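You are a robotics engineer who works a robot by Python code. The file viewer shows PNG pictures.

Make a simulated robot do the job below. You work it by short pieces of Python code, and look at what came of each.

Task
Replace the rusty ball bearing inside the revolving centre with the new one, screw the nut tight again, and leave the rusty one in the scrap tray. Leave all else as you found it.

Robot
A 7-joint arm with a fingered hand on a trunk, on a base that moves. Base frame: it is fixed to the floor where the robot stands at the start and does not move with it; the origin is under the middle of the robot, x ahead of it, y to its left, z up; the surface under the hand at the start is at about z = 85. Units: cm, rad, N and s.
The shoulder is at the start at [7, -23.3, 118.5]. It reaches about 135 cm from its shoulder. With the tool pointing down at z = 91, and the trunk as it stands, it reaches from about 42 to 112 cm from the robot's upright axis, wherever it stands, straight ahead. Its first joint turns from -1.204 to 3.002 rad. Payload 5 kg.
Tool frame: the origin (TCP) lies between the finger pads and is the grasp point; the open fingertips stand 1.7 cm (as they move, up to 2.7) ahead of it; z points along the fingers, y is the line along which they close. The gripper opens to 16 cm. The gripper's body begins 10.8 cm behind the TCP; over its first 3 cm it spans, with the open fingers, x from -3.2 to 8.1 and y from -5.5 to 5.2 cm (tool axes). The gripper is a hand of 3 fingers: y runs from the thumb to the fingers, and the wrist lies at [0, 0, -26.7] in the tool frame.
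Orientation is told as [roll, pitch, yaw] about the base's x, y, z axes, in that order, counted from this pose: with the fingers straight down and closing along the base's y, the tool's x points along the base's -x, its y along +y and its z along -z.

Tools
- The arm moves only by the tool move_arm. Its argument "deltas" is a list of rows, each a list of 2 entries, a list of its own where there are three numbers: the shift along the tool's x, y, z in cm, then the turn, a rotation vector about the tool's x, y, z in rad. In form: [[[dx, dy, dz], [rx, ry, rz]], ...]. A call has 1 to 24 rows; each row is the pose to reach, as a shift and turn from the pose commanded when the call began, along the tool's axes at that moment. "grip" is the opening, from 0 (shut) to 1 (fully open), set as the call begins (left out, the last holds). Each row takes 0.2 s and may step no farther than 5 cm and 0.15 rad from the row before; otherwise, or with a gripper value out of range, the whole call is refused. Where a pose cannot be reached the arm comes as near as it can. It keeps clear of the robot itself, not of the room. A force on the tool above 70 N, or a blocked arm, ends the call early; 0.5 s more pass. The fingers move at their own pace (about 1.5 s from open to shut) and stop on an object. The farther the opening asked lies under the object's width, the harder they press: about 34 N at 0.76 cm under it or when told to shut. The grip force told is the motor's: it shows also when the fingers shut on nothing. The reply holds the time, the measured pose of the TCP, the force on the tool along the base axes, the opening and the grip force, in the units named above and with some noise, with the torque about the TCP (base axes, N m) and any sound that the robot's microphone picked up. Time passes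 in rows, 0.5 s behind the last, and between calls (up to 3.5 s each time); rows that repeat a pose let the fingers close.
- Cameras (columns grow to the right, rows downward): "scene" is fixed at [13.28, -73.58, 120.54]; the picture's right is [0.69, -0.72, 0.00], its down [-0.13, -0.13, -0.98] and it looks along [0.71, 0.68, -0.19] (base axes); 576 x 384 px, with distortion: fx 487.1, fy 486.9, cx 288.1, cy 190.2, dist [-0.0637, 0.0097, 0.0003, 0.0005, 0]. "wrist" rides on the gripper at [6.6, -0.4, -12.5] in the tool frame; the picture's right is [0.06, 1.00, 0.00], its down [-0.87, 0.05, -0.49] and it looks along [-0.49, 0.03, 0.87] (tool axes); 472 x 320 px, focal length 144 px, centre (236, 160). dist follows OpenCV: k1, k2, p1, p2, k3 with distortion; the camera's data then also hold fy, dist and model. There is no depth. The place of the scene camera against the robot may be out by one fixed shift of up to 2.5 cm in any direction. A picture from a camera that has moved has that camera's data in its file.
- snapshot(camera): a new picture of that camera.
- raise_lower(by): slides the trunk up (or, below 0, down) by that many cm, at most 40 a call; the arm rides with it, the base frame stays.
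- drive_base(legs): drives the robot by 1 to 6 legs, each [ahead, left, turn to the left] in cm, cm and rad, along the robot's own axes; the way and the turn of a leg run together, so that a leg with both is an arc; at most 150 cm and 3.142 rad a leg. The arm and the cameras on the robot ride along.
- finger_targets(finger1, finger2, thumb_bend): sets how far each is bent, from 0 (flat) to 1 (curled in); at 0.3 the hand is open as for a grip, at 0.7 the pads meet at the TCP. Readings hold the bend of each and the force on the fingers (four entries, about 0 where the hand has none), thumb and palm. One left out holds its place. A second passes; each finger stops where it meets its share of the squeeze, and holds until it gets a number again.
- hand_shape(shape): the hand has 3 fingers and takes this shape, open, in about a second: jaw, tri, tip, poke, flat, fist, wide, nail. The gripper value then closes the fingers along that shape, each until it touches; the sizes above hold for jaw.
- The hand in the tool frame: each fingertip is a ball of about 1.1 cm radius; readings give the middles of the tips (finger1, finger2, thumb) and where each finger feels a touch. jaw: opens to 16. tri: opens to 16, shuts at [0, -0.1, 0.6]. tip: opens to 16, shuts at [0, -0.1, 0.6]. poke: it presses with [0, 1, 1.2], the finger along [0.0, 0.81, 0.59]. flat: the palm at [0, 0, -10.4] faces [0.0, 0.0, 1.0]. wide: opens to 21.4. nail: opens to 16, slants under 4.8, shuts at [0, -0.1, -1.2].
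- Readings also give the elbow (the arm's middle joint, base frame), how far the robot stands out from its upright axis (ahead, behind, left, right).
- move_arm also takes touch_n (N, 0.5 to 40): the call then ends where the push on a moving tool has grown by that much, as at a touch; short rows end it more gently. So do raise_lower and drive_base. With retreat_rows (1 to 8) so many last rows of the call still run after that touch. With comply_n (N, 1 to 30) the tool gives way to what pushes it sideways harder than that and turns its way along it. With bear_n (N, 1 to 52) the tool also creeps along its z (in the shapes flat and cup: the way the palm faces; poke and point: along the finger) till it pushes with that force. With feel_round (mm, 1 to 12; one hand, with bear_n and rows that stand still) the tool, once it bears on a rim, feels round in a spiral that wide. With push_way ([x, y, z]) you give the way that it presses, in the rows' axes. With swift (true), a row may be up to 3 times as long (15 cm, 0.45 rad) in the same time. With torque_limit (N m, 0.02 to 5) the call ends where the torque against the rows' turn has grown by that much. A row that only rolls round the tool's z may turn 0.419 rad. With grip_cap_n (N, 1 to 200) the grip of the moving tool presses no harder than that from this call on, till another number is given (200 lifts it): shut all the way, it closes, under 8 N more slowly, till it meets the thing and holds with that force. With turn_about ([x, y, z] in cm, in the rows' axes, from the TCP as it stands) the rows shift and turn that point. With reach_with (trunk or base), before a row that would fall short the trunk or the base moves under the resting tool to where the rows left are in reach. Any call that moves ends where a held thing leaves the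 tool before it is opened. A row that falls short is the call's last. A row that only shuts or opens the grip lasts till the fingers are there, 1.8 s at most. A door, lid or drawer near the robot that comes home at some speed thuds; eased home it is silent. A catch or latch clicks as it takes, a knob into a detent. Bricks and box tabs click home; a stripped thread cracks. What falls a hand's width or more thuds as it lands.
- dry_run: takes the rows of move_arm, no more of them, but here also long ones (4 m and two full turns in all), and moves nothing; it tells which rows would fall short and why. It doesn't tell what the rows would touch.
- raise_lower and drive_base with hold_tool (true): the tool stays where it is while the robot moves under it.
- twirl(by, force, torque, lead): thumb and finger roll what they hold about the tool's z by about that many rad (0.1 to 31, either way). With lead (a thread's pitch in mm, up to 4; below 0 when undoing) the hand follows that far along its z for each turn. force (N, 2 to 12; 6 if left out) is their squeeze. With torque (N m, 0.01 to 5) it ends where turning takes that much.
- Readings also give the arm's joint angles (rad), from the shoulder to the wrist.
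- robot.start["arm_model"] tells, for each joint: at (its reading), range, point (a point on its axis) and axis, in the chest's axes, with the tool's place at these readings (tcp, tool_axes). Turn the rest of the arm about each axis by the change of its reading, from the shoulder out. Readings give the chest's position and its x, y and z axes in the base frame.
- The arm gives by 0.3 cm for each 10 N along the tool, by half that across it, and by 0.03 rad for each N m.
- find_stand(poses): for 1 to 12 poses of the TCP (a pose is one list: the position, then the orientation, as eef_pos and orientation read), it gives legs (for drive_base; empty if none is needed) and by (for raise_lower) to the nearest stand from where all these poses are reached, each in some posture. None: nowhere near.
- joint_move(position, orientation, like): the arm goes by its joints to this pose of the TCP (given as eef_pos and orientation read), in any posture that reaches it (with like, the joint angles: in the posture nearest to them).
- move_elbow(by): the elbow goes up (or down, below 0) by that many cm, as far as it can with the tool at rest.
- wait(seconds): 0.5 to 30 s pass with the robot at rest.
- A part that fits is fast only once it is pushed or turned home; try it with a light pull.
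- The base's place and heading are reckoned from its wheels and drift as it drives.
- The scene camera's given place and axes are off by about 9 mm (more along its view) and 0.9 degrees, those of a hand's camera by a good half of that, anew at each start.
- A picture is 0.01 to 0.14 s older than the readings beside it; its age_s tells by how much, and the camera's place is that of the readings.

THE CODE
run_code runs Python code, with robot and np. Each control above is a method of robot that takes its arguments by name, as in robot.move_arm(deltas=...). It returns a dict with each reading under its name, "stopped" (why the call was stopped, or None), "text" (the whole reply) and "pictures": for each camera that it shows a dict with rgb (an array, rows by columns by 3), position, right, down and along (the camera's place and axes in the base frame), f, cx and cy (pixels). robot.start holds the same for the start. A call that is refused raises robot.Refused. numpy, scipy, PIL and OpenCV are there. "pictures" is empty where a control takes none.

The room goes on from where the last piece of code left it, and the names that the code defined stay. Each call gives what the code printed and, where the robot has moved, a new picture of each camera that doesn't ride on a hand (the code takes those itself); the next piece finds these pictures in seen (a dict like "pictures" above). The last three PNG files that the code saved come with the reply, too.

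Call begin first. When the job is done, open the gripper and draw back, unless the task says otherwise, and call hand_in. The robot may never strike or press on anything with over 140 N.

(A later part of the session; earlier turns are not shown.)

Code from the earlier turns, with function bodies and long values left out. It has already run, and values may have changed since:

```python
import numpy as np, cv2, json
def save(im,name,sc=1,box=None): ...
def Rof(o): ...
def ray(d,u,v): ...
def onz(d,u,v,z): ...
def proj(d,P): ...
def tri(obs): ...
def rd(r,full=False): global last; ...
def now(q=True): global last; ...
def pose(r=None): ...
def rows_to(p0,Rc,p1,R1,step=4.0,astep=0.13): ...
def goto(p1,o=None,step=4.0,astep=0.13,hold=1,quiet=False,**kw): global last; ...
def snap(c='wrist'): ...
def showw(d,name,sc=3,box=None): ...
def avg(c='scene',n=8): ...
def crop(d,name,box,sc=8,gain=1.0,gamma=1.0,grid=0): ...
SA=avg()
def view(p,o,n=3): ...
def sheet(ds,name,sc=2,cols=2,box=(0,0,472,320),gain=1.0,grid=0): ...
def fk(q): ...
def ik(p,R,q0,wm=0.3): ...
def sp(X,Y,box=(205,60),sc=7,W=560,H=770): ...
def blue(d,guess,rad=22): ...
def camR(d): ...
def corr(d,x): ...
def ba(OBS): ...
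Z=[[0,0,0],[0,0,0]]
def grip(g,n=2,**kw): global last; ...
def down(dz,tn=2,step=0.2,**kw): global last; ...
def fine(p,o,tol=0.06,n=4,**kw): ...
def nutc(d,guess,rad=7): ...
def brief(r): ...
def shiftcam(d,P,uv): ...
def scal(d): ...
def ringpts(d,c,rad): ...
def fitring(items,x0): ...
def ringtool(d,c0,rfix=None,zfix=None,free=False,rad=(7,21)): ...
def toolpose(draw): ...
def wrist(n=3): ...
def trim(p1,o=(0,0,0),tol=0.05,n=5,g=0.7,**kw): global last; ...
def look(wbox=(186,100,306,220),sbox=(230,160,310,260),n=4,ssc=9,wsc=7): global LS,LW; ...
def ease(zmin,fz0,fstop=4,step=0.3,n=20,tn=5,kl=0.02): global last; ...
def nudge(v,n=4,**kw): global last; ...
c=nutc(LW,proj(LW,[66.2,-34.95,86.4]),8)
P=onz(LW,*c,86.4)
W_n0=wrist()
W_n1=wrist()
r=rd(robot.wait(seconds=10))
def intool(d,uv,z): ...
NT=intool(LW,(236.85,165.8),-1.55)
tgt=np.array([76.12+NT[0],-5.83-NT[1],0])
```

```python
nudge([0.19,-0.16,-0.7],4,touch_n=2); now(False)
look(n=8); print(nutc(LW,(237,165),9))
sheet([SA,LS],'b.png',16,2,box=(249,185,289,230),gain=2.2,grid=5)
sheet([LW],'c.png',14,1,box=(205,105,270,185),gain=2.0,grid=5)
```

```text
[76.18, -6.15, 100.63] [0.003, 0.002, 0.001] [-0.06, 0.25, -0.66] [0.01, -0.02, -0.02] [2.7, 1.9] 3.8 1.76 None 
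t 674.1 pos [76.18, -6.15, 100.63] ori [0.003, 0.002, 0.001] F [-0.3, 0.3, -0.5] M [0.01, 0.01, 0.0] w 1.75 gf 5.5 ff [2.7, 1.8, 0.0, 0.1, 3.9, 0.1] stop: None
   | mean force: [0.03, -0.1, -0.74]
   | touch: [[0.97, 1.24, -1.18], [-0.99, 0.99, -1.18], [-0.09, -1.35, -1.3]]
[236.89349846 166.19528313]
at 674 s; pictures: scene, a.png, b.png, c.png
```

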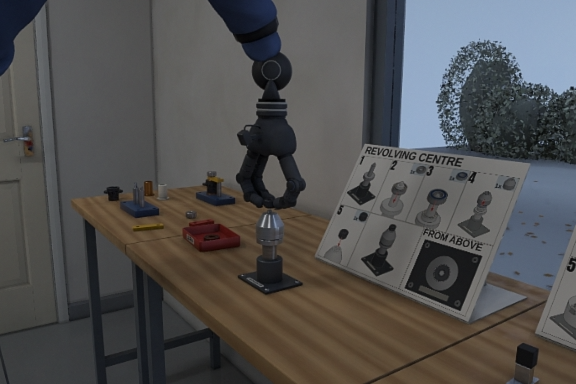

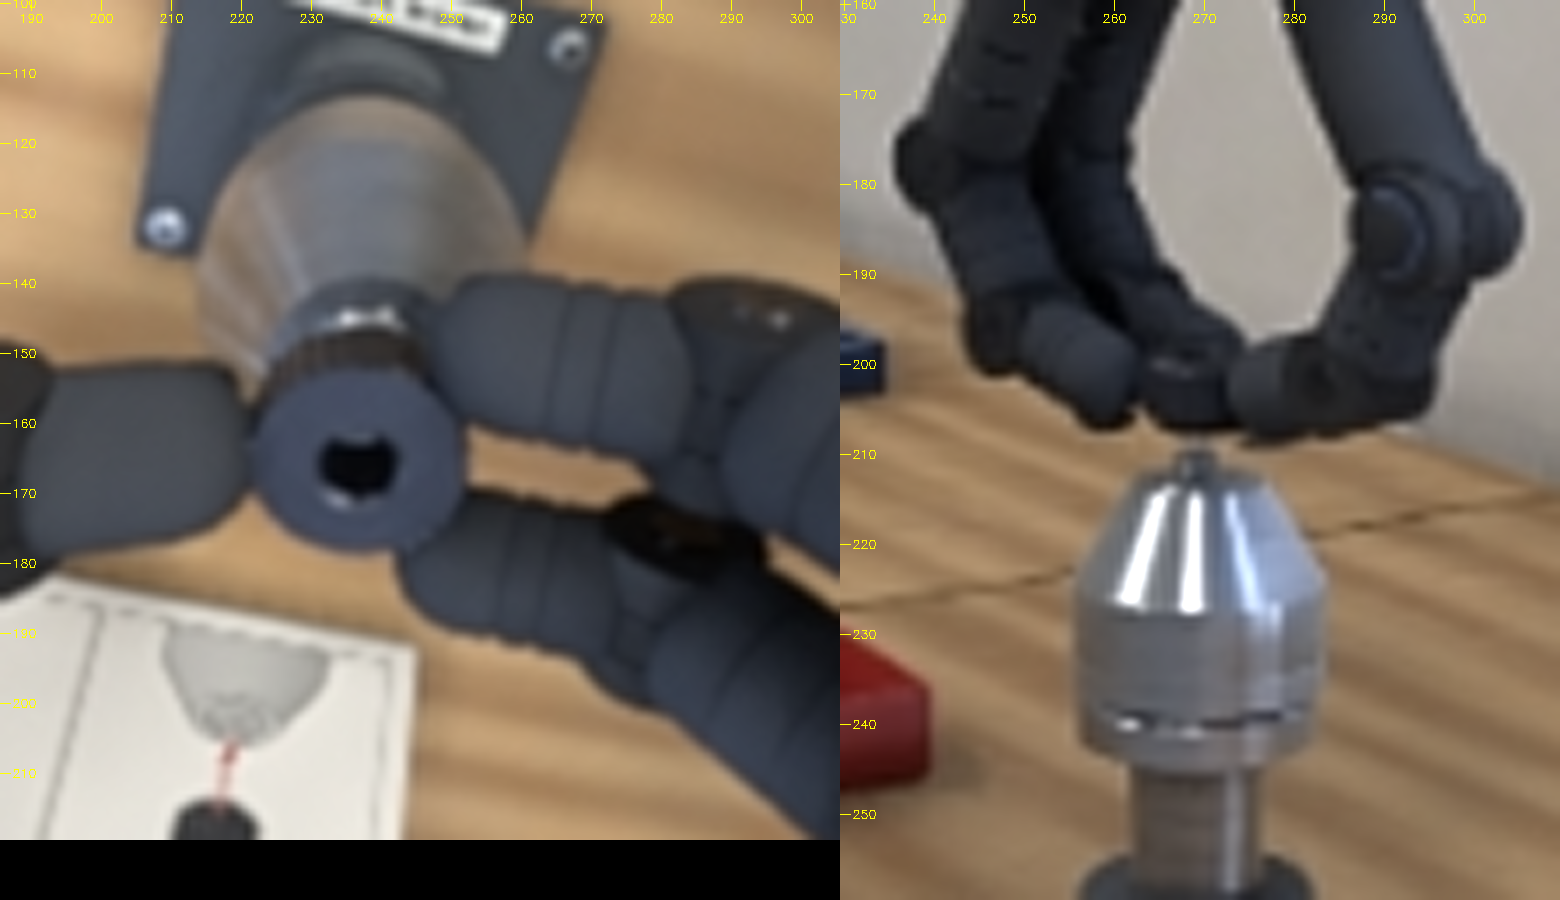

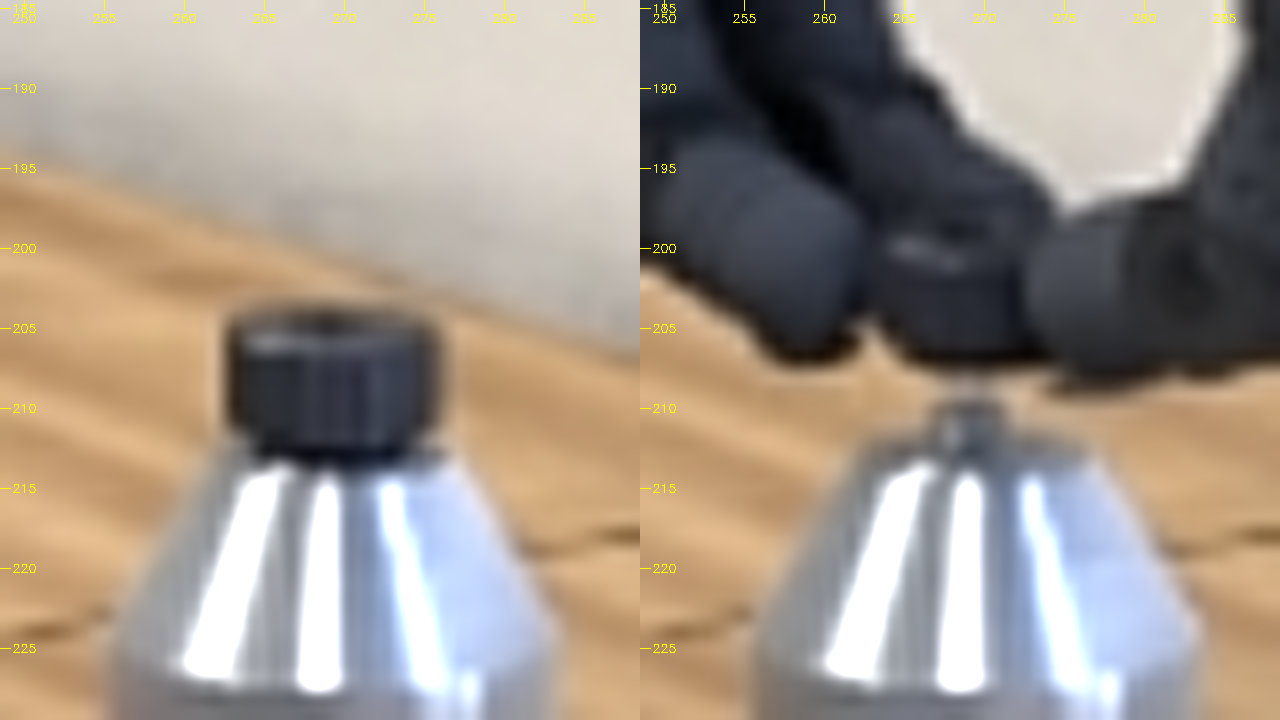

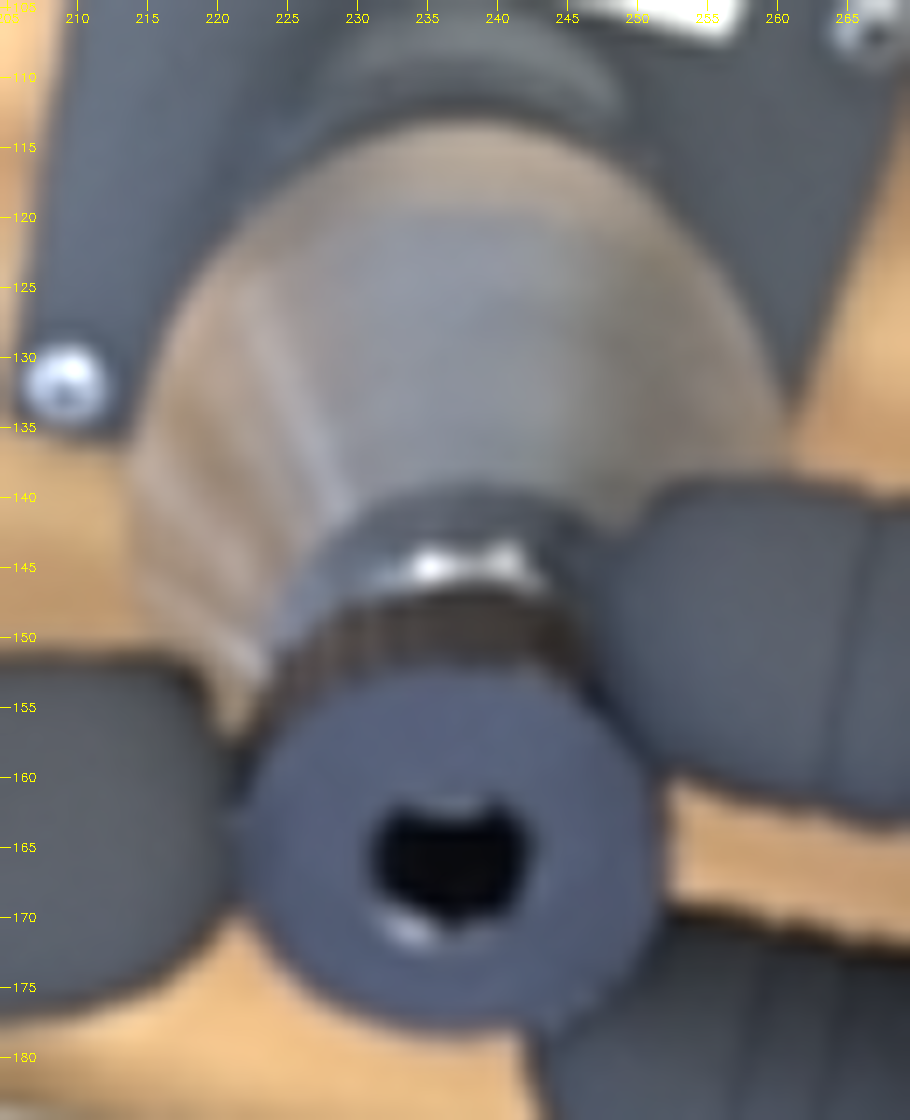

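```python
nudge([0,0.07,0],2)
r=rd(down(1.0,1.5,0.05)); r=now(False)
look(n=6); print(nutc(LW,(237,165),9))
sheet([SA,LS],'b.png',16,2,box=(249,185,289,230),gain=2.2,grid=5)
```

```text
[76.18, -6.15, 100.62] [0.003, 0.002, 0.001] [0.8, 0.3, -0.6] [0.01, -0.02, -0.01] [2.7, 1.8] 3.8 1.75 None 
t 677.0 pos [76.14, -6.0, 100.26] ori [0.003, 0.002, 0.001] F [1.4, 2.0, -0.8] M [0.01, 0.0, 0.01] w 1.75 gf 5.9 ff [3.4, 4.4, 0.0, 0.0, 3.7, 0.0] stop: stopped in row 9: the force on the tool changed by as much as was asked; the commanded pose now lies on the row's line, as far along as the tool got
   | touch: [[0.93, 1.23, -1.15], [-0.97, 1.12, -1.15], [-0.08, -1.21, -1.42]]
   | joints allow a turn about the tool's z of: [2.269, -3.84]
   | stopped in row 9: the force on the tool changed by as much as was asked; the commanded pose now lies on the row's line, as far along as the tool got
t 677.5 pos [76.17, -6.01, 100.27] ori [0.003, 0.002, 0.001] F [0.1, 3.1, -0.5] M [0.03, 0.0, -0.01] w 1.75 gf 6.2 ff [3.8, 4.3, 0.1, 0.0, 3.6, 0.0] stop: None
   | mean force: [0.76, 1.65, -1.08]
   | touch: [[0.88, 1.3, -1.21], [-1.03, 1.09, -1.13], [-0.12, -1.25, -1.38]]
[237.29478392 166.71397078]
at 677 s; pictures: scene, a.png, b.png
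```

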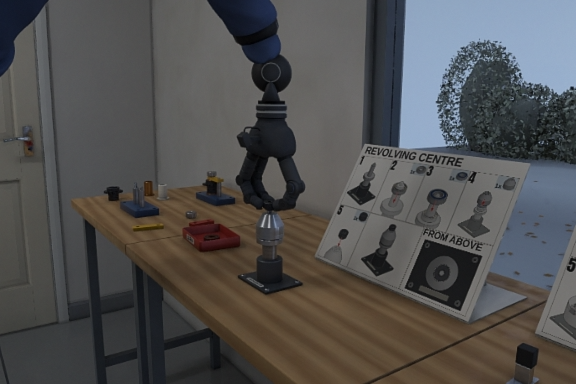

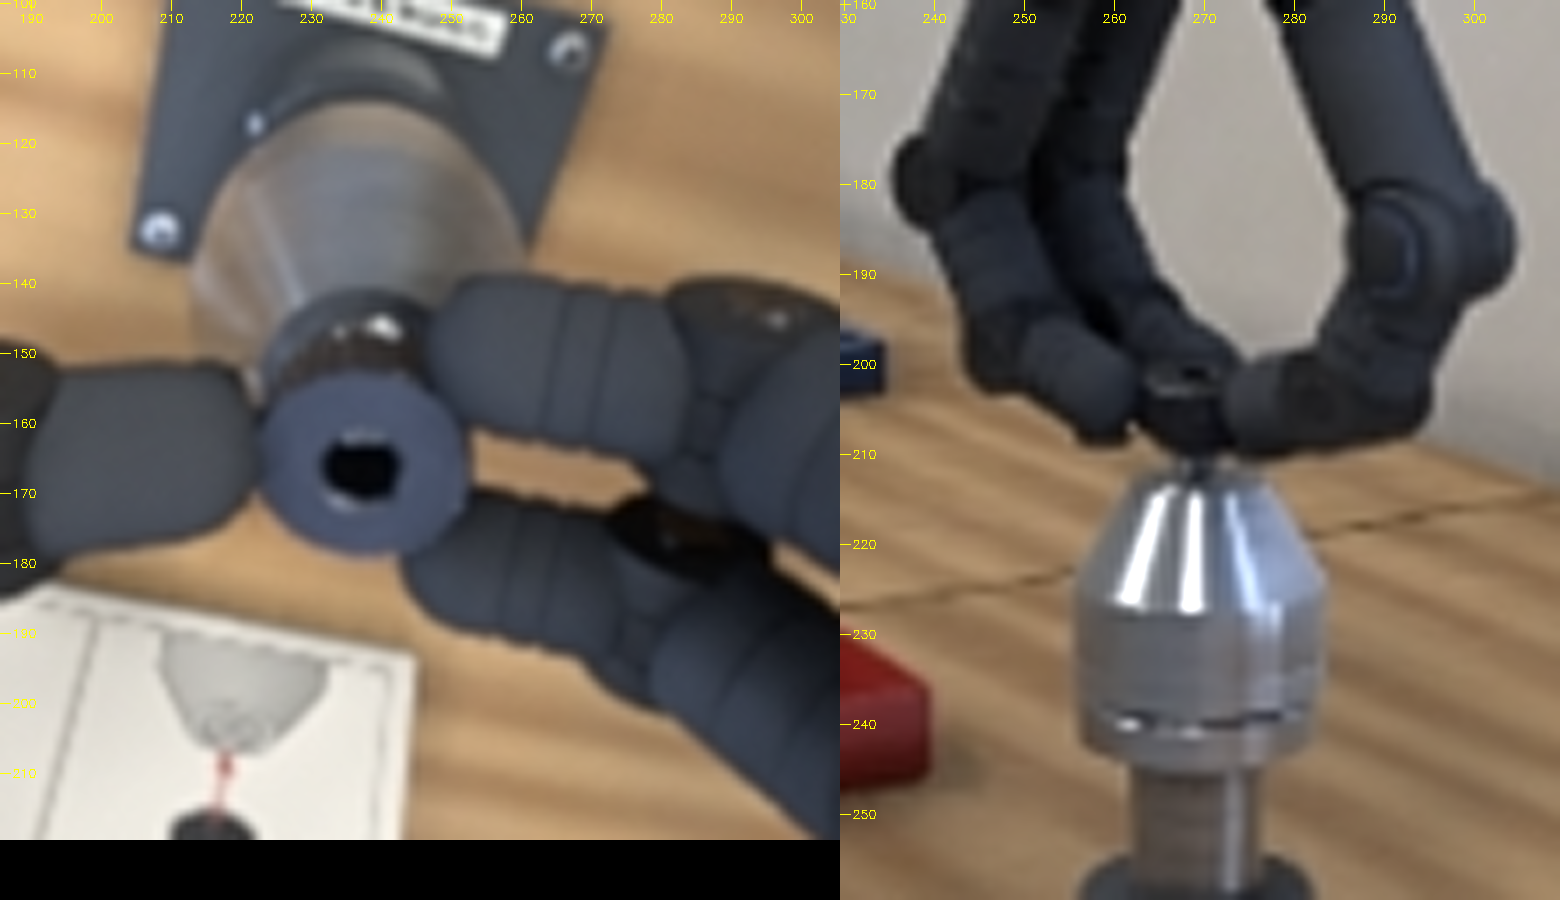

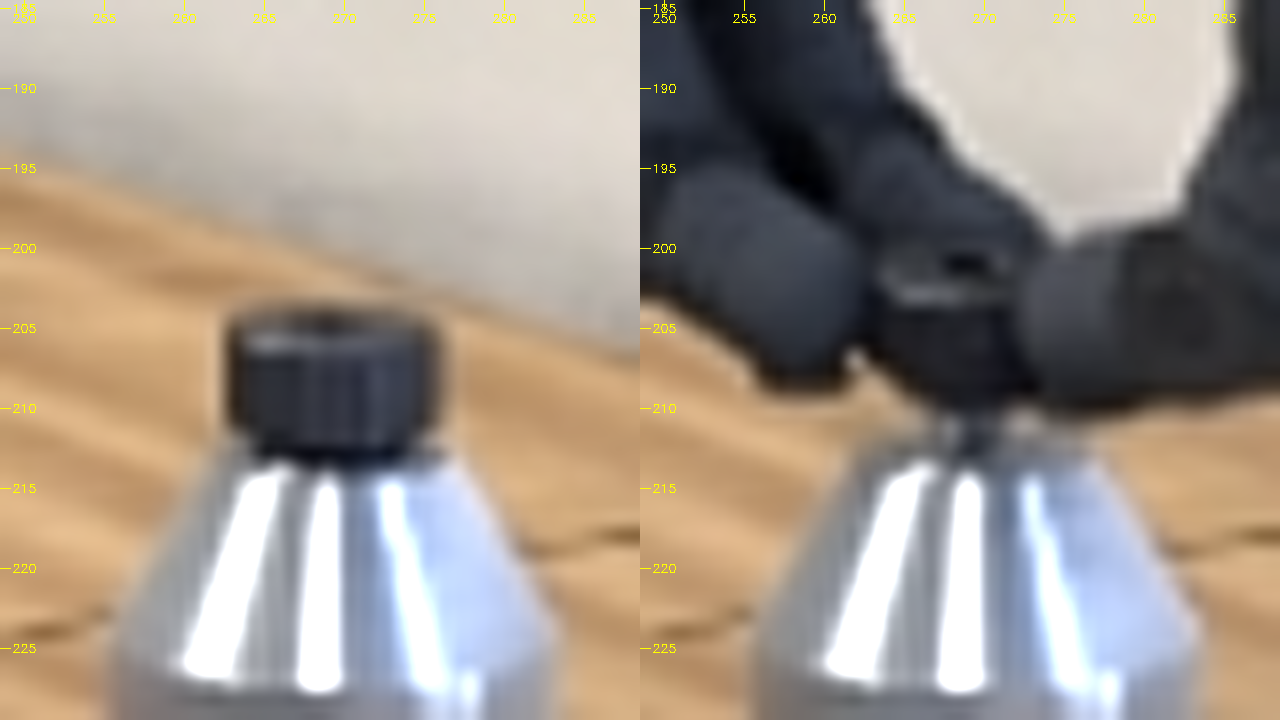

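```python
nudge([0.02,0.04,0],2)
r=rd(robot.move_arm(deltas=[Z]*6,bear_n=2))
r=rd(robot.move_arm(deltas=[[[0,0,0],[0,0,0.1*i]] for i in range(1,21)]+[[[0,0,0],[0,0,2.0]]]*2,turn_about=[-0.07,0.15,0],bear_n=2,torque_limit=0.12))
r=now(False)
look(n=6); print(nutc(LW,(237,165),9))
sheet([SA,LS],'b.png',16,2,box=(249,185,289,230),gain=2.2,grid=5)
```

```text
[76.17, -6.02, 100.27] [0.003, 0.002, 0.001] [0.6, 2.1, -0.3] [-0.03, 0.01, 0.02] [3.8, 4.3] 3.7 1.75 None 
t 679.3 pos [76.16, -5.91, 100.09] ori [0.003, 0.002, 0.001] F [-1.6, 1.9, 2.3] M [-0.04, -0.02, -0.02] w 1.76 gf 6.4 ff [4.7, 4.0, 0.1, 0.1, 4.0, 0.0] stop: None
   | mean force: [-0.83, 2.33, 0.0]
   | touch: [[0.93, 1.28, -1.14], [-1.03, 1.09, -1.24], [-0.08, -1.21, -1.38]]
   | joints allow a turn about the tool's z of: [2.269, -3.84]
t 684.1 pos [76.14, -5.83, 99.9] ori [0.002, -0.004, -2.004] F [-2.4, -1.2, 2.4] M [0.0, -0.04, 0.02] w 1.77 gf 6.2 ff [2.2, 3.1, 0.1, 0.1, 6.3, 0.0] stop: None
   | mean force: [-3.54, -0.84, 1.52]
   | touch: [[0.86, 1.09, -1.12], [-1.0, 1.01, -1.19], [-0.07, -1.33, -1.23]]
   | joints allow a turn about the tool's z of: [0.175, -5.76]
t 684.6 pos [76.14, -5.83, 99.91] ori [0.002, -0.004, -2.004] F [-3.4, -1.6, 3.1] M [0.02, -0.01, 0.06] w 1.77 gf 6.3 ff [2.1, 3.0, 0.1, 0.0, 6.4, 0.1] stop: None
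   | mean force: [-3.69, -1.32, 2.27]
   | touch: [[0.83, 1.06, -1.25], [-1.04, 1.0, -1.25], [-0.18, -1.34, -1.24]]
[236.04090657 167.61668141]
at 685 s; pictures: scene, a.png, b.png
```

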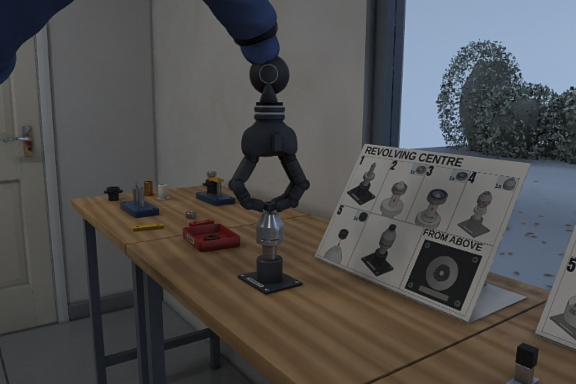

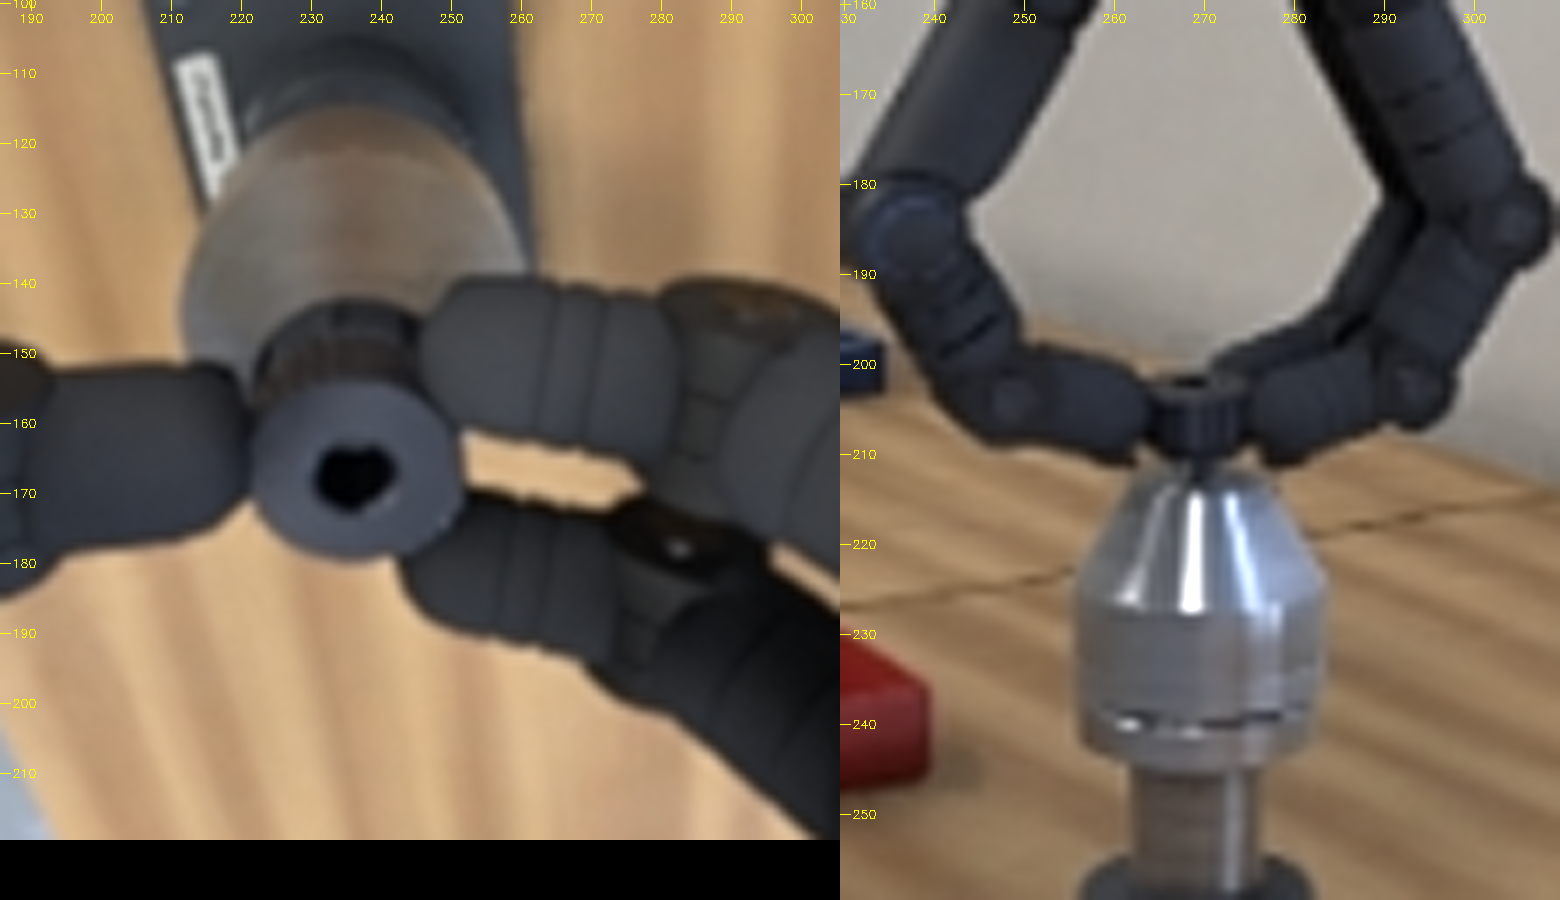

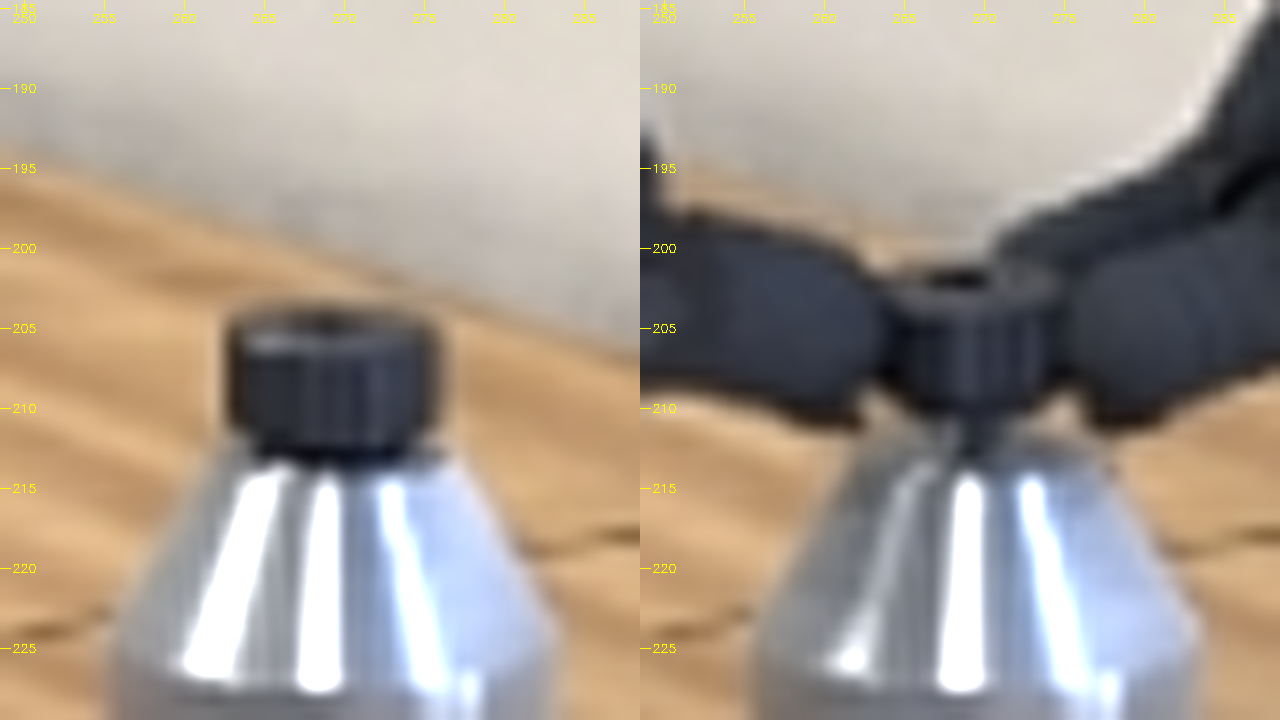

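```python
nudge([-0.08,-0.03,0.06],4)
for i in range(3):
    r=nudge([0,0,0.08],4)
    if r['mean force'][2]<-2.2: break
look(n=6); print(nutc(LW,(237,165),9))
sheet([SA,LS],'b.png',16,2,box=(249,185,289,230),gain=2.2,grid=5)
```

```text
[76.12, -5.75, 100.07] [0.0, -0.003, -2.004] [-2.36, 0.72, 0.33] [-0.05, -0.03, -0.01] [2.8, 2.3] 5.9 1.75 None 
[76.09, -5.73, 100.08] [0.0, -0.003, -2.003] [-0.37, 0.2, -0.73] [0.01, -0.01, 0.03] [3.1, 3.0] 4.7 1.75 None 
[76.04, -5.87, 100.05] [0.0, -0.004, -2.003] [-1.09, 0.84, -2.67] [-0.03, 0.0, 0.01] [2.8, 2.3] 4.8 1.72 None 
[236.24681428 166.51496456]
at 687 s; pictures: scene, a.png, b.png
```

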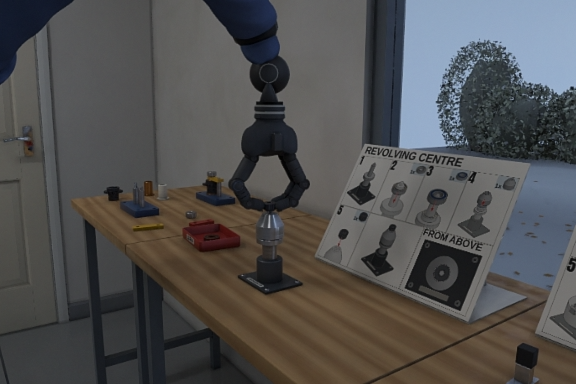

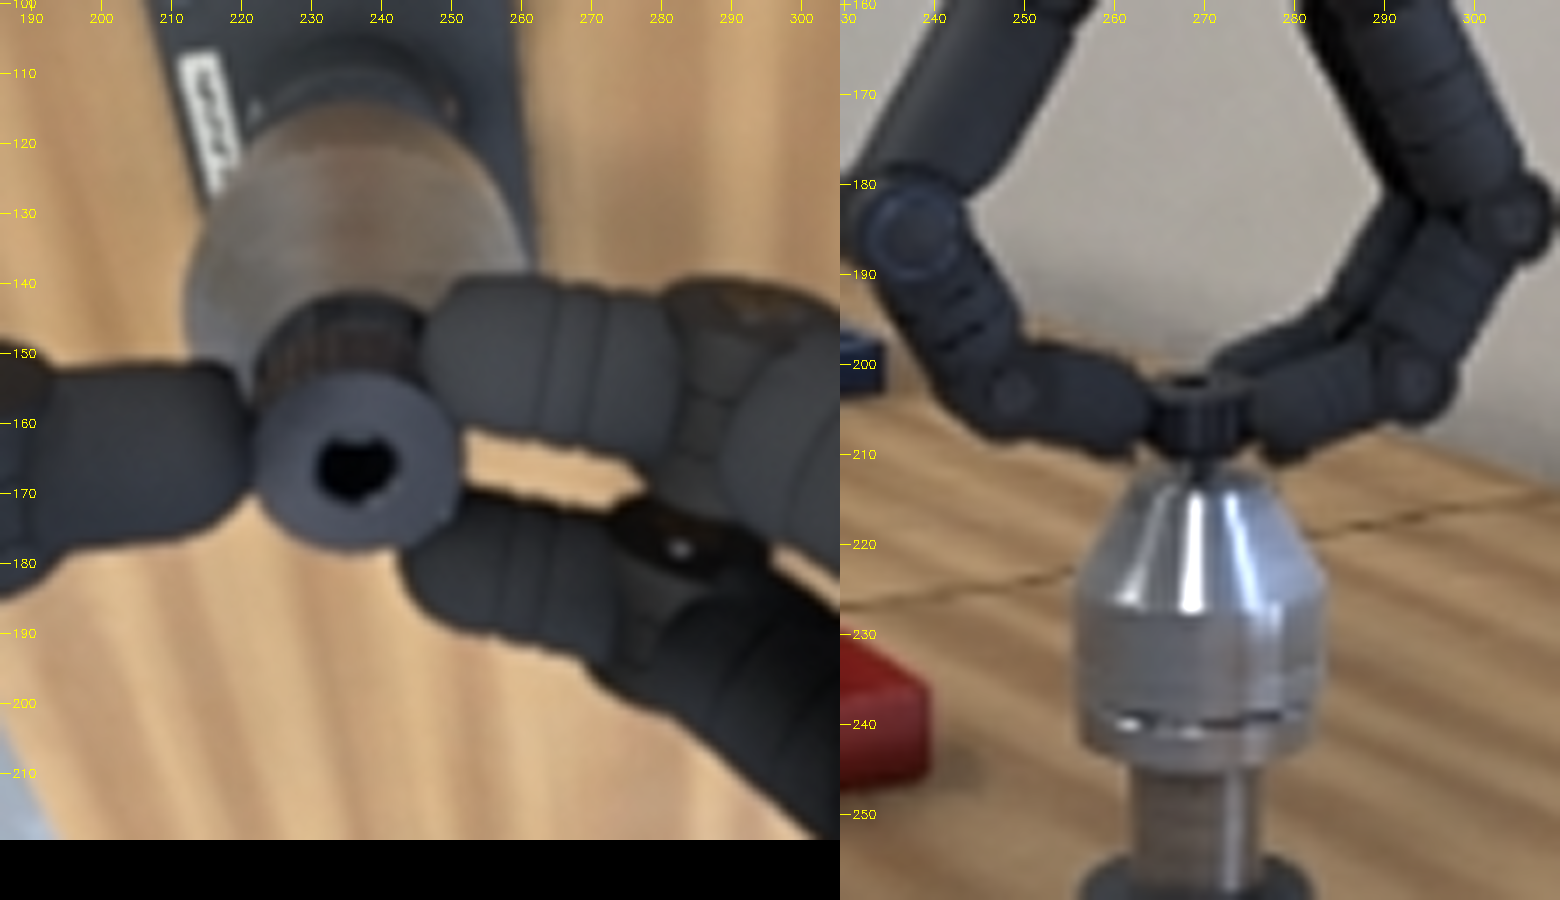

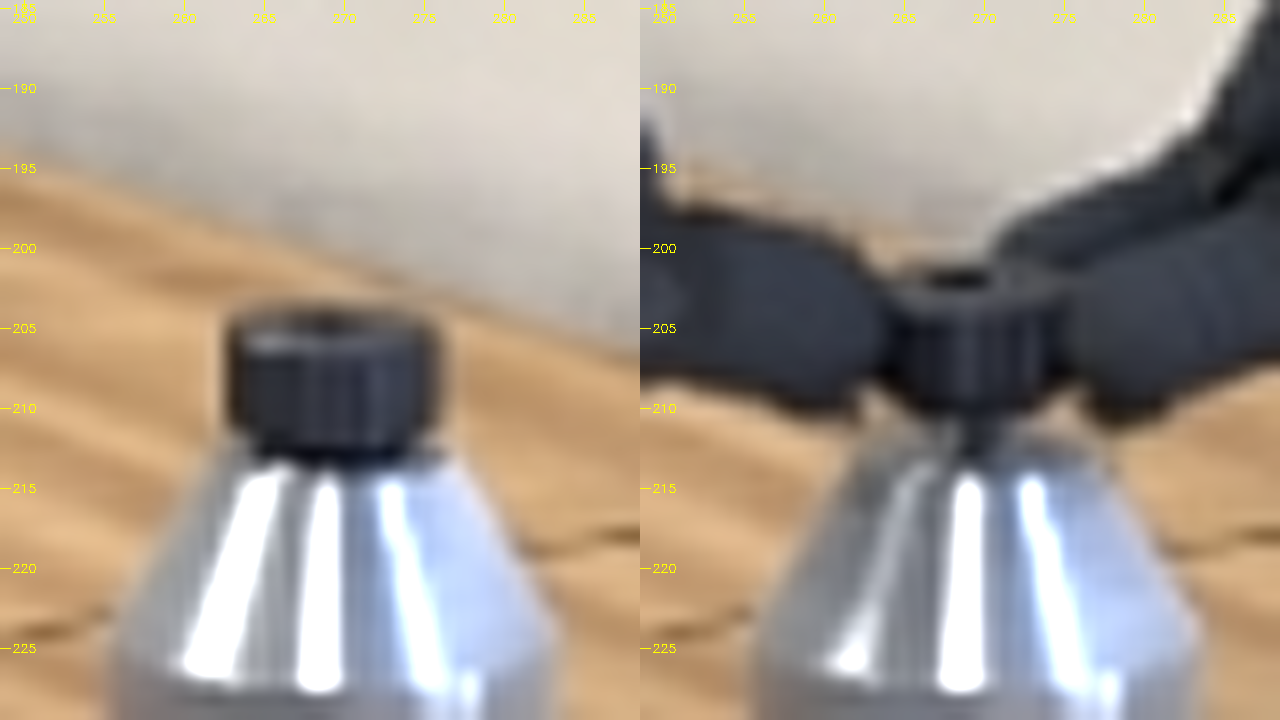

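```python
nudge([0,0,-0.08],2)
r=rd(grip(0.22,3)); now()
p,Rc=pose(); goto(p+[0,0,6],step=1,quiet=True)
goto([76.12,-6.03,106],[0,0,0],astep=0.15,quiet=True)
robot.hand_shape(shape='tip'); grip(0.22,2); now()
goto([76.12,-6.03,103.5],[0,0,0],step=1,hold=2,quiet=True)
goto([76.12,-6.03,101.85],[0,0,0],step=0.4,hold=2,quiet=True,touch_n=3)
trim([76.12,-6.03,101.85],n=3)
look(n=6); print(nutc(LW,(238,157),8))
```

```text
[76.05, -5.87, 100.04] [0.0, -0.004, -2.003] [-1.7, 1.9, -0.8] [-0.01, 0.0, -0.01] [2.7, 2.0] 5.3 1.72 None 
t 689.5 pos [76.08, -5.91, 100.08] ori [0.0, -0.003, -2.004] F [0.8, -0.2, 0.4] M [0.0, 0.0, 0.03] w 3.45 gf 0.1 ff [0.0, 0.0, 0.1, 0.0, 0.0, 0.0] stop: None
   | mean force: [-0.5, 0.29, -0.43]
   | joints allow a turn about the tool's z of: [0.175, -5.76]
t 707.4 pos [76.17, -6.03, 101.75] ori [-0.001, 0.0, -0.002] F [0.3, -0.4, 0.3] M [0.02, 0.01, 0.0] w 3.48 gf 0.0 ff [0.0, 0.0, 0.0, 0.0, 0.0, 0.0] stop: None
   | mean force: [0.06, 0.17, 0.04]
[238.19487831 158.08618728]
at 707 s; pictures: scene, a.png
```

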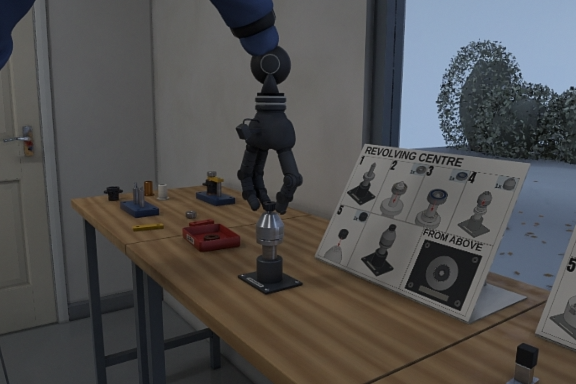

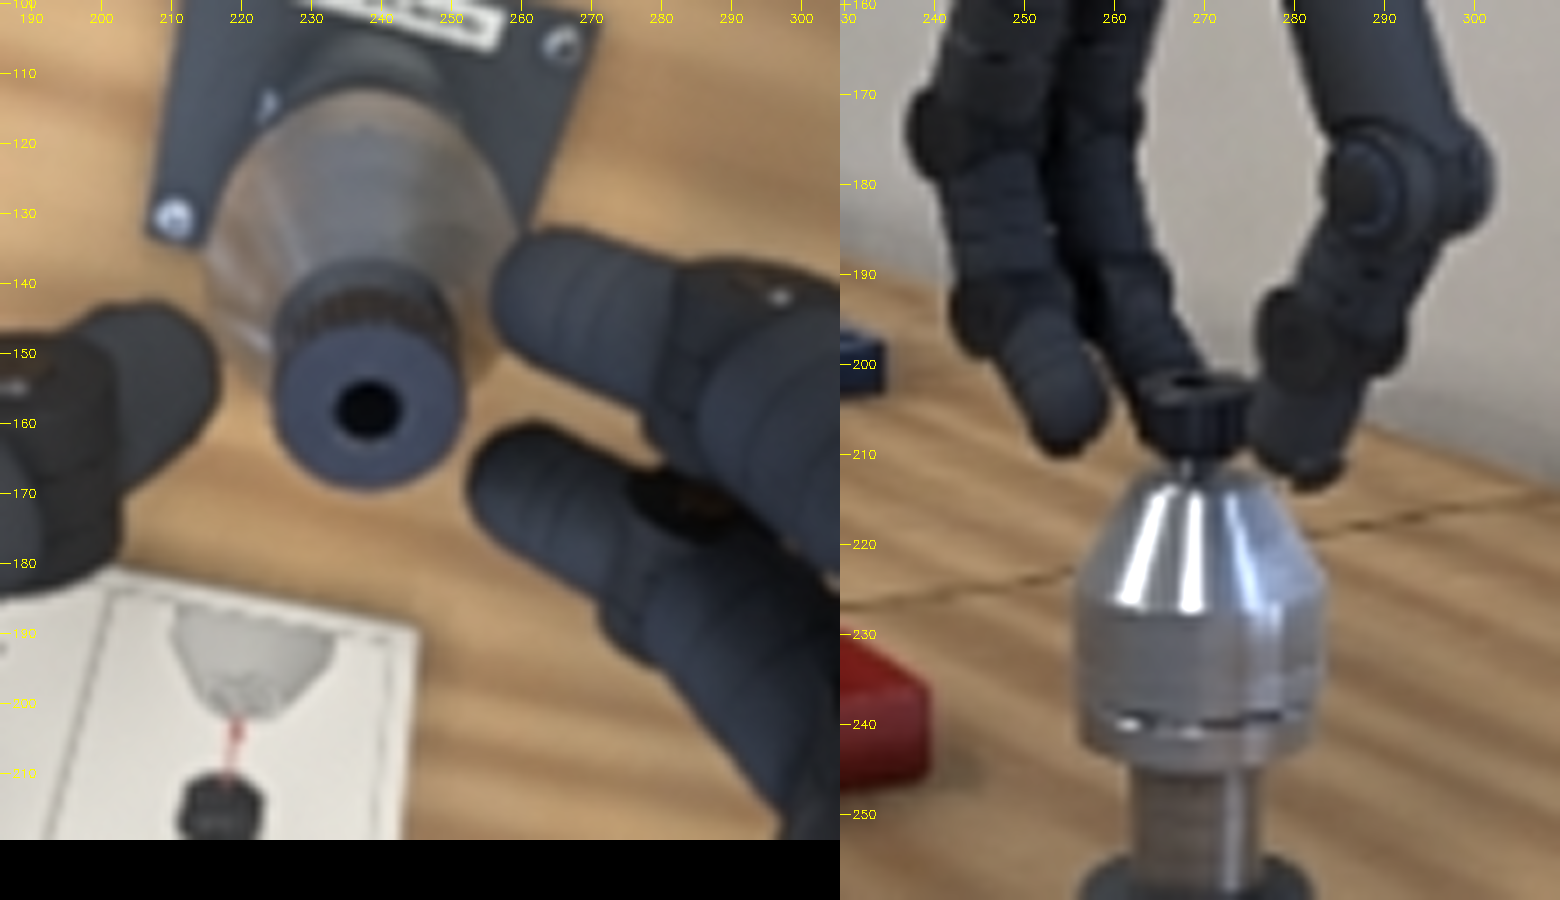

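```python
nudge([0,0,0.08],2)
r=rd(robot.twirl(by=12.56,force=7,lead=1.5,torque=0.1))
look(n=6); print(nutc(LW,(238,157),8))
```

```text
[76.15, -5.97, 101.88] [-0.001, 0.0, -0.002] [0.2, -0.3, 0.0] [-0.01, -0.01, 0.02] [0.0, 0.1] 0.0 3.48 None 
t 756.5 pos [76.18, -5.73, 101.51] ori [0.002, -0.013, -0.012] F [0.4, -1.1, 0.4] M [-0.03, -0.01, 0.03] w 2.57 gf 0.1 ff [0.1, 0.0, 0.1, 0.0, 0.6, 0.0] stop: None
   | mean force: [0.15, 0.18, -0.05]
   | touch: [-, -, [-0.13, -1.41, 0.5]]
   | fingers rolled: 12.566
   | strokes: 6
[234.72370312 157.48282653]
at 757 s; pictures: scene, a.png
```

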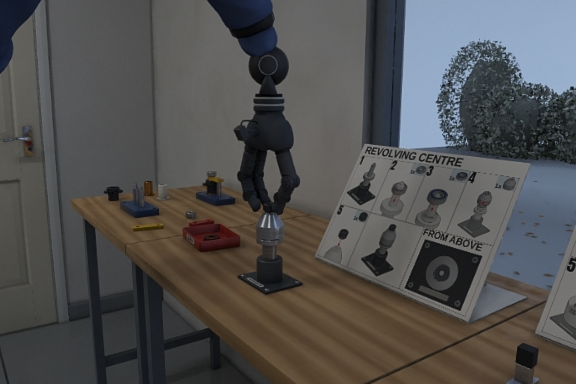

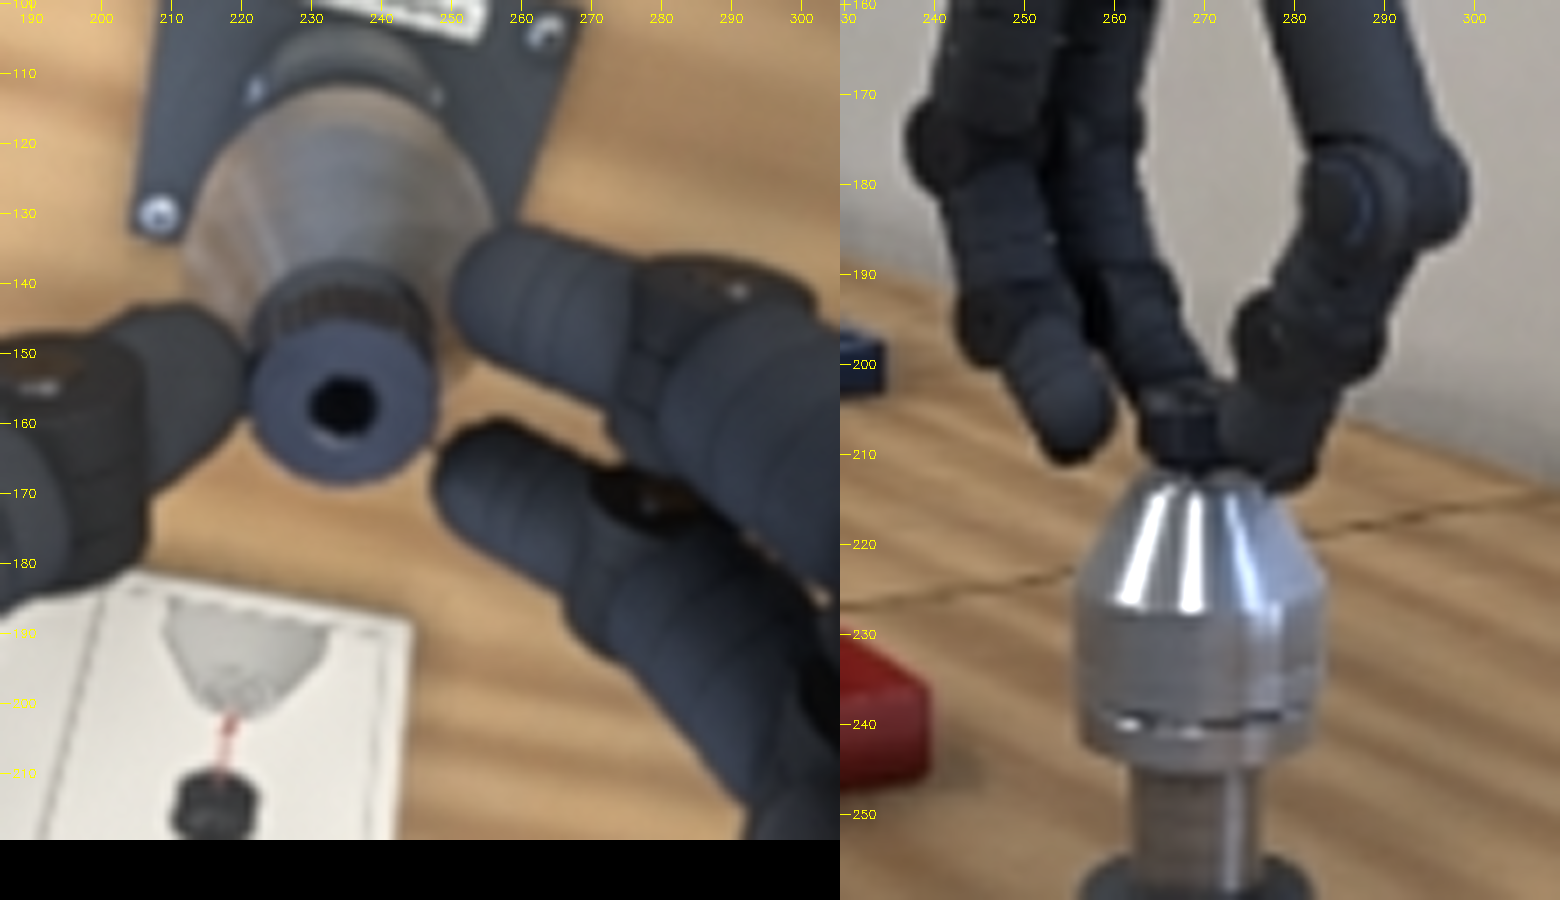

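```python
grip(0.2,1); now(); nudge([0,-0.28,0],3)
r=rd(robot.twirl(by=14,force=7,lead=1.5,torque=0.1))
look(n=6); print(nutc(LW,(238,157),8))
```

```text
[76.05, -5.99, 101.62] [0.004, -0.013, -0.012] [-0.19, -0.31, 0.09] [0.0, 0.02, 0.0] [0.1, 0.0] 0.0 3.19 None 
t 814.4 pos [76.17, -5.8, 101.17] ori [0.003, -0.016, 0.208] F [0.2, -0.6, 0.8] M [0.0, 0.01, 0.0] w 2.7 gf 0.0 ff [0.1, 0.1, 0.0, 0.0, 0.0, 0.1] stop: the twist at the wrist rose to the torque asked for
   | mean force: [-1.29, 0.11, -0.14]
   | fingers rolled: 13.247
   | strokes: 7
   | stopped: the twist at the wrist rose to the torque asked for
[236.59720586 158.57554887]
at 814 s; pictures: scene, a.png
```

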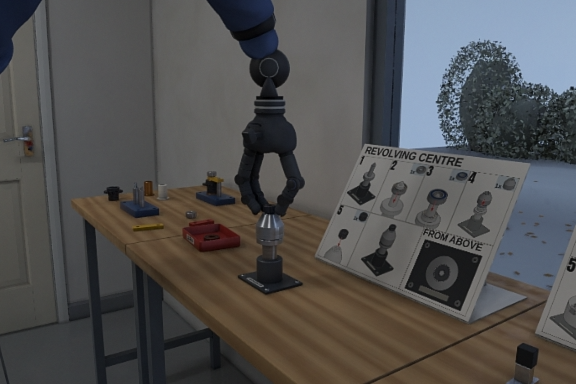

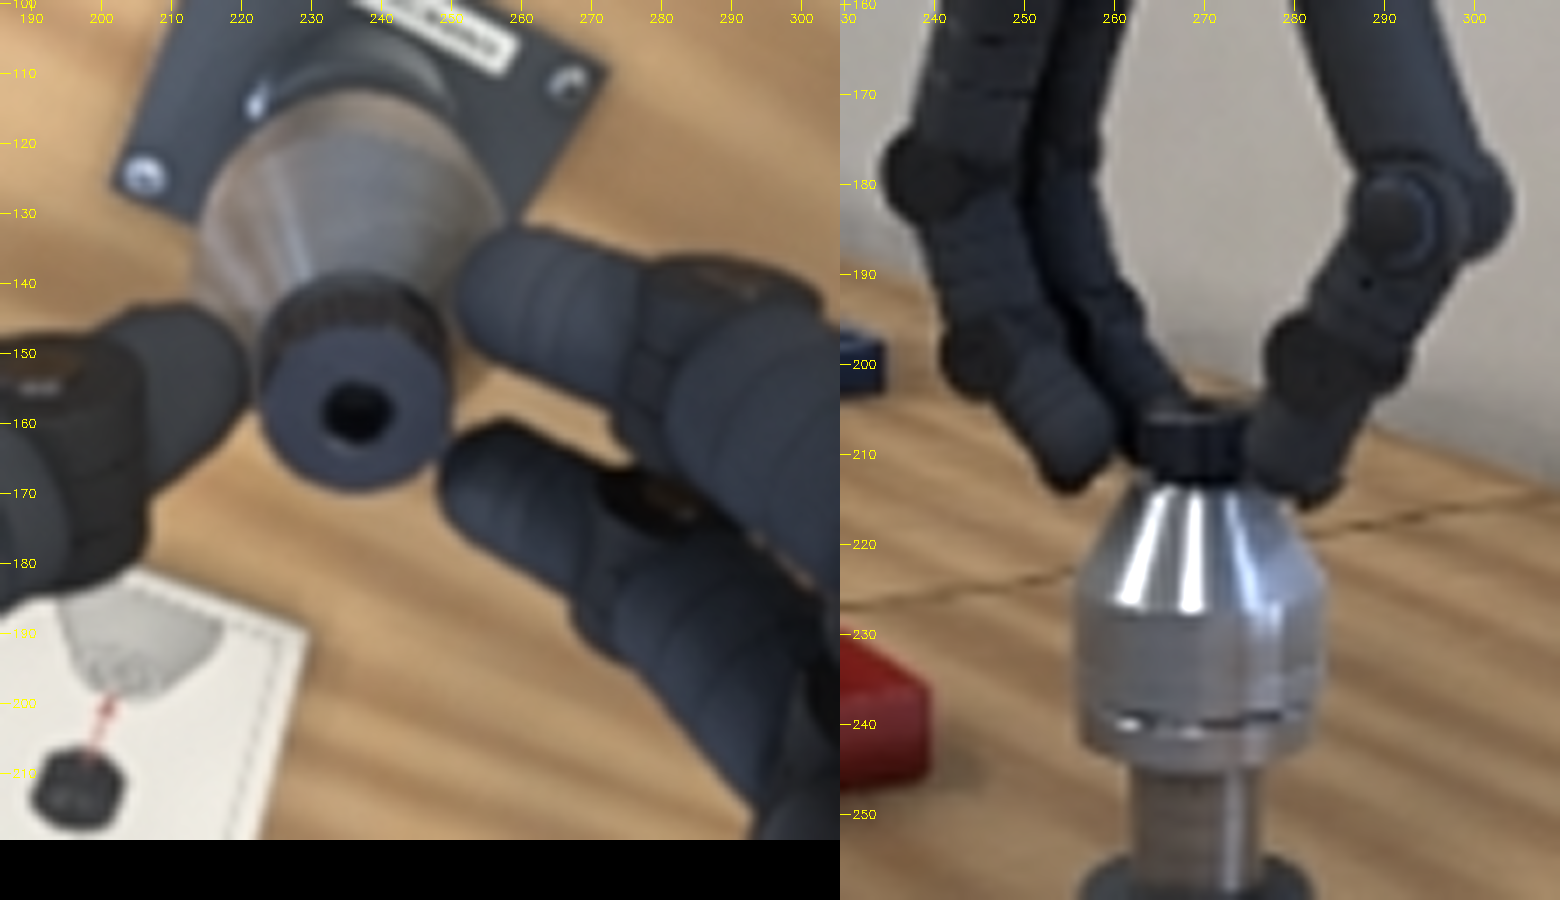

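```python
grip(0.2,1); now()
goto([76.15,-6.03,101.3],[0,0,0.3],hold=2,quiet=True)
trim([76.2,-6.03,101.3],o=(0,0,0.3),n=3)
r=rd(grip(0,3,grip_cap_n=28)); r=rd(robot.wait(seconds=1))
def mz(n=3): return np.mean([robot.wait(seconds=0.5)['moment'][2] for i in range(n)])
m0=mz(); print('m0',m0)
for i in range(24):
    r=robot.move_arm(deltas=[[[0,0,0],[0,0,0.05]]]*3,turn_about=[-0.05,0.22,0]); last=r
    m=(mz(2)*2+r['moment'][2])/3
    print(r['orientation'][2],round(m,3),r.get('mean force'),r['finger forces'][:2],r['width'],r['stopped'],[l for l in r['text'].split('\n') if 'sound' in l or 'crack' in l or 'heard' in l])
    if m>0.39 or r['stopped']: break
```

```text
t 821.4 pos [76.22, -6.02, 101.31] ori [-0.004, 0.005, 0.302] F [0.7, -0.2, -0.9] M [-0.02, -0.03, 0.02] w 3.16 gf 0.2 ff [0.0, 0.1, 0.1, 0.0, 0.0, 0.0] stop: None
   | mean force: [0.13, 0.22, 0.04]
t 822.9 pos [76.28, -6.14, 101.31] ori [-0.004, 0.007, 0.3] F [-0.1, -1.6, -0.2] M [0.07, 0.0, -0.06] w 1.75 gf 27.9 ff [10.8, 14.4, 0.0, 0.0, 25.5, 0.1] stop: None
   | mean force: [-0.1, 0.12, 0.07]
   | touch: [[0.85, 1.23, 0.56], [-0.97, 1.38, 0.62], [-0.14, -1.1, 0.39]]
   | joints allow a turn about the tool's z of: [2.443, -3.491]
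t 823.9 pos [76.27, -6.14, 101.3] ori [-0.001, 0.007, 0.299] F [1.1, -2.5, 1.0] M [0.06, -0.05, -0.08] w 1.75 gf 28.0 ff [10.5, 14.6, 0.0, 0.0, 25.9, 0.0] stop: None
   | mean force: [1.06, -1.72, 0.16]
   | touch: [[0.87, 1.25, 0.55], [-1.01, 1.23, 0.53], [-0.16, -1.1, 0.36]]
m0 -0.06333333333333334
0.251 0.1 [0.86, -1.26, -0.43] [12.1, 13.8] 1.77 None []
0.206 0.203 [0.32, -1.73, 0.1] [13.1, 13.7] 1.75 None []
0.158 0.217 [0.32, -1.04, -0.44] [13.4, 14.2] 1.74 None []
0.11 0.253 [-2.42, -0.07, -0.12] [15.3, 14.5] 1.74 None []
0.058 0.297 [-4.68, -0.5, -0.31] [16.6, 14.4] 1.75 None []
0.007 0.297 [-5.12, -0.84, 0.01] [17.0, 14.4] 1.75 None []
-0.039 0.317 [-3.82, -1.01, 0.59] [16.5, 14.5] 1.75 None []
-0.09 0.34 [-4.63, -0.77, -0.11] [16.2, 14.8] 1.74 None []
-0.137 0.42 [-4.8, -0.25, 0.03] [17.8, 15.9] 1.69 None []
at 841 s; pictures: scene
```

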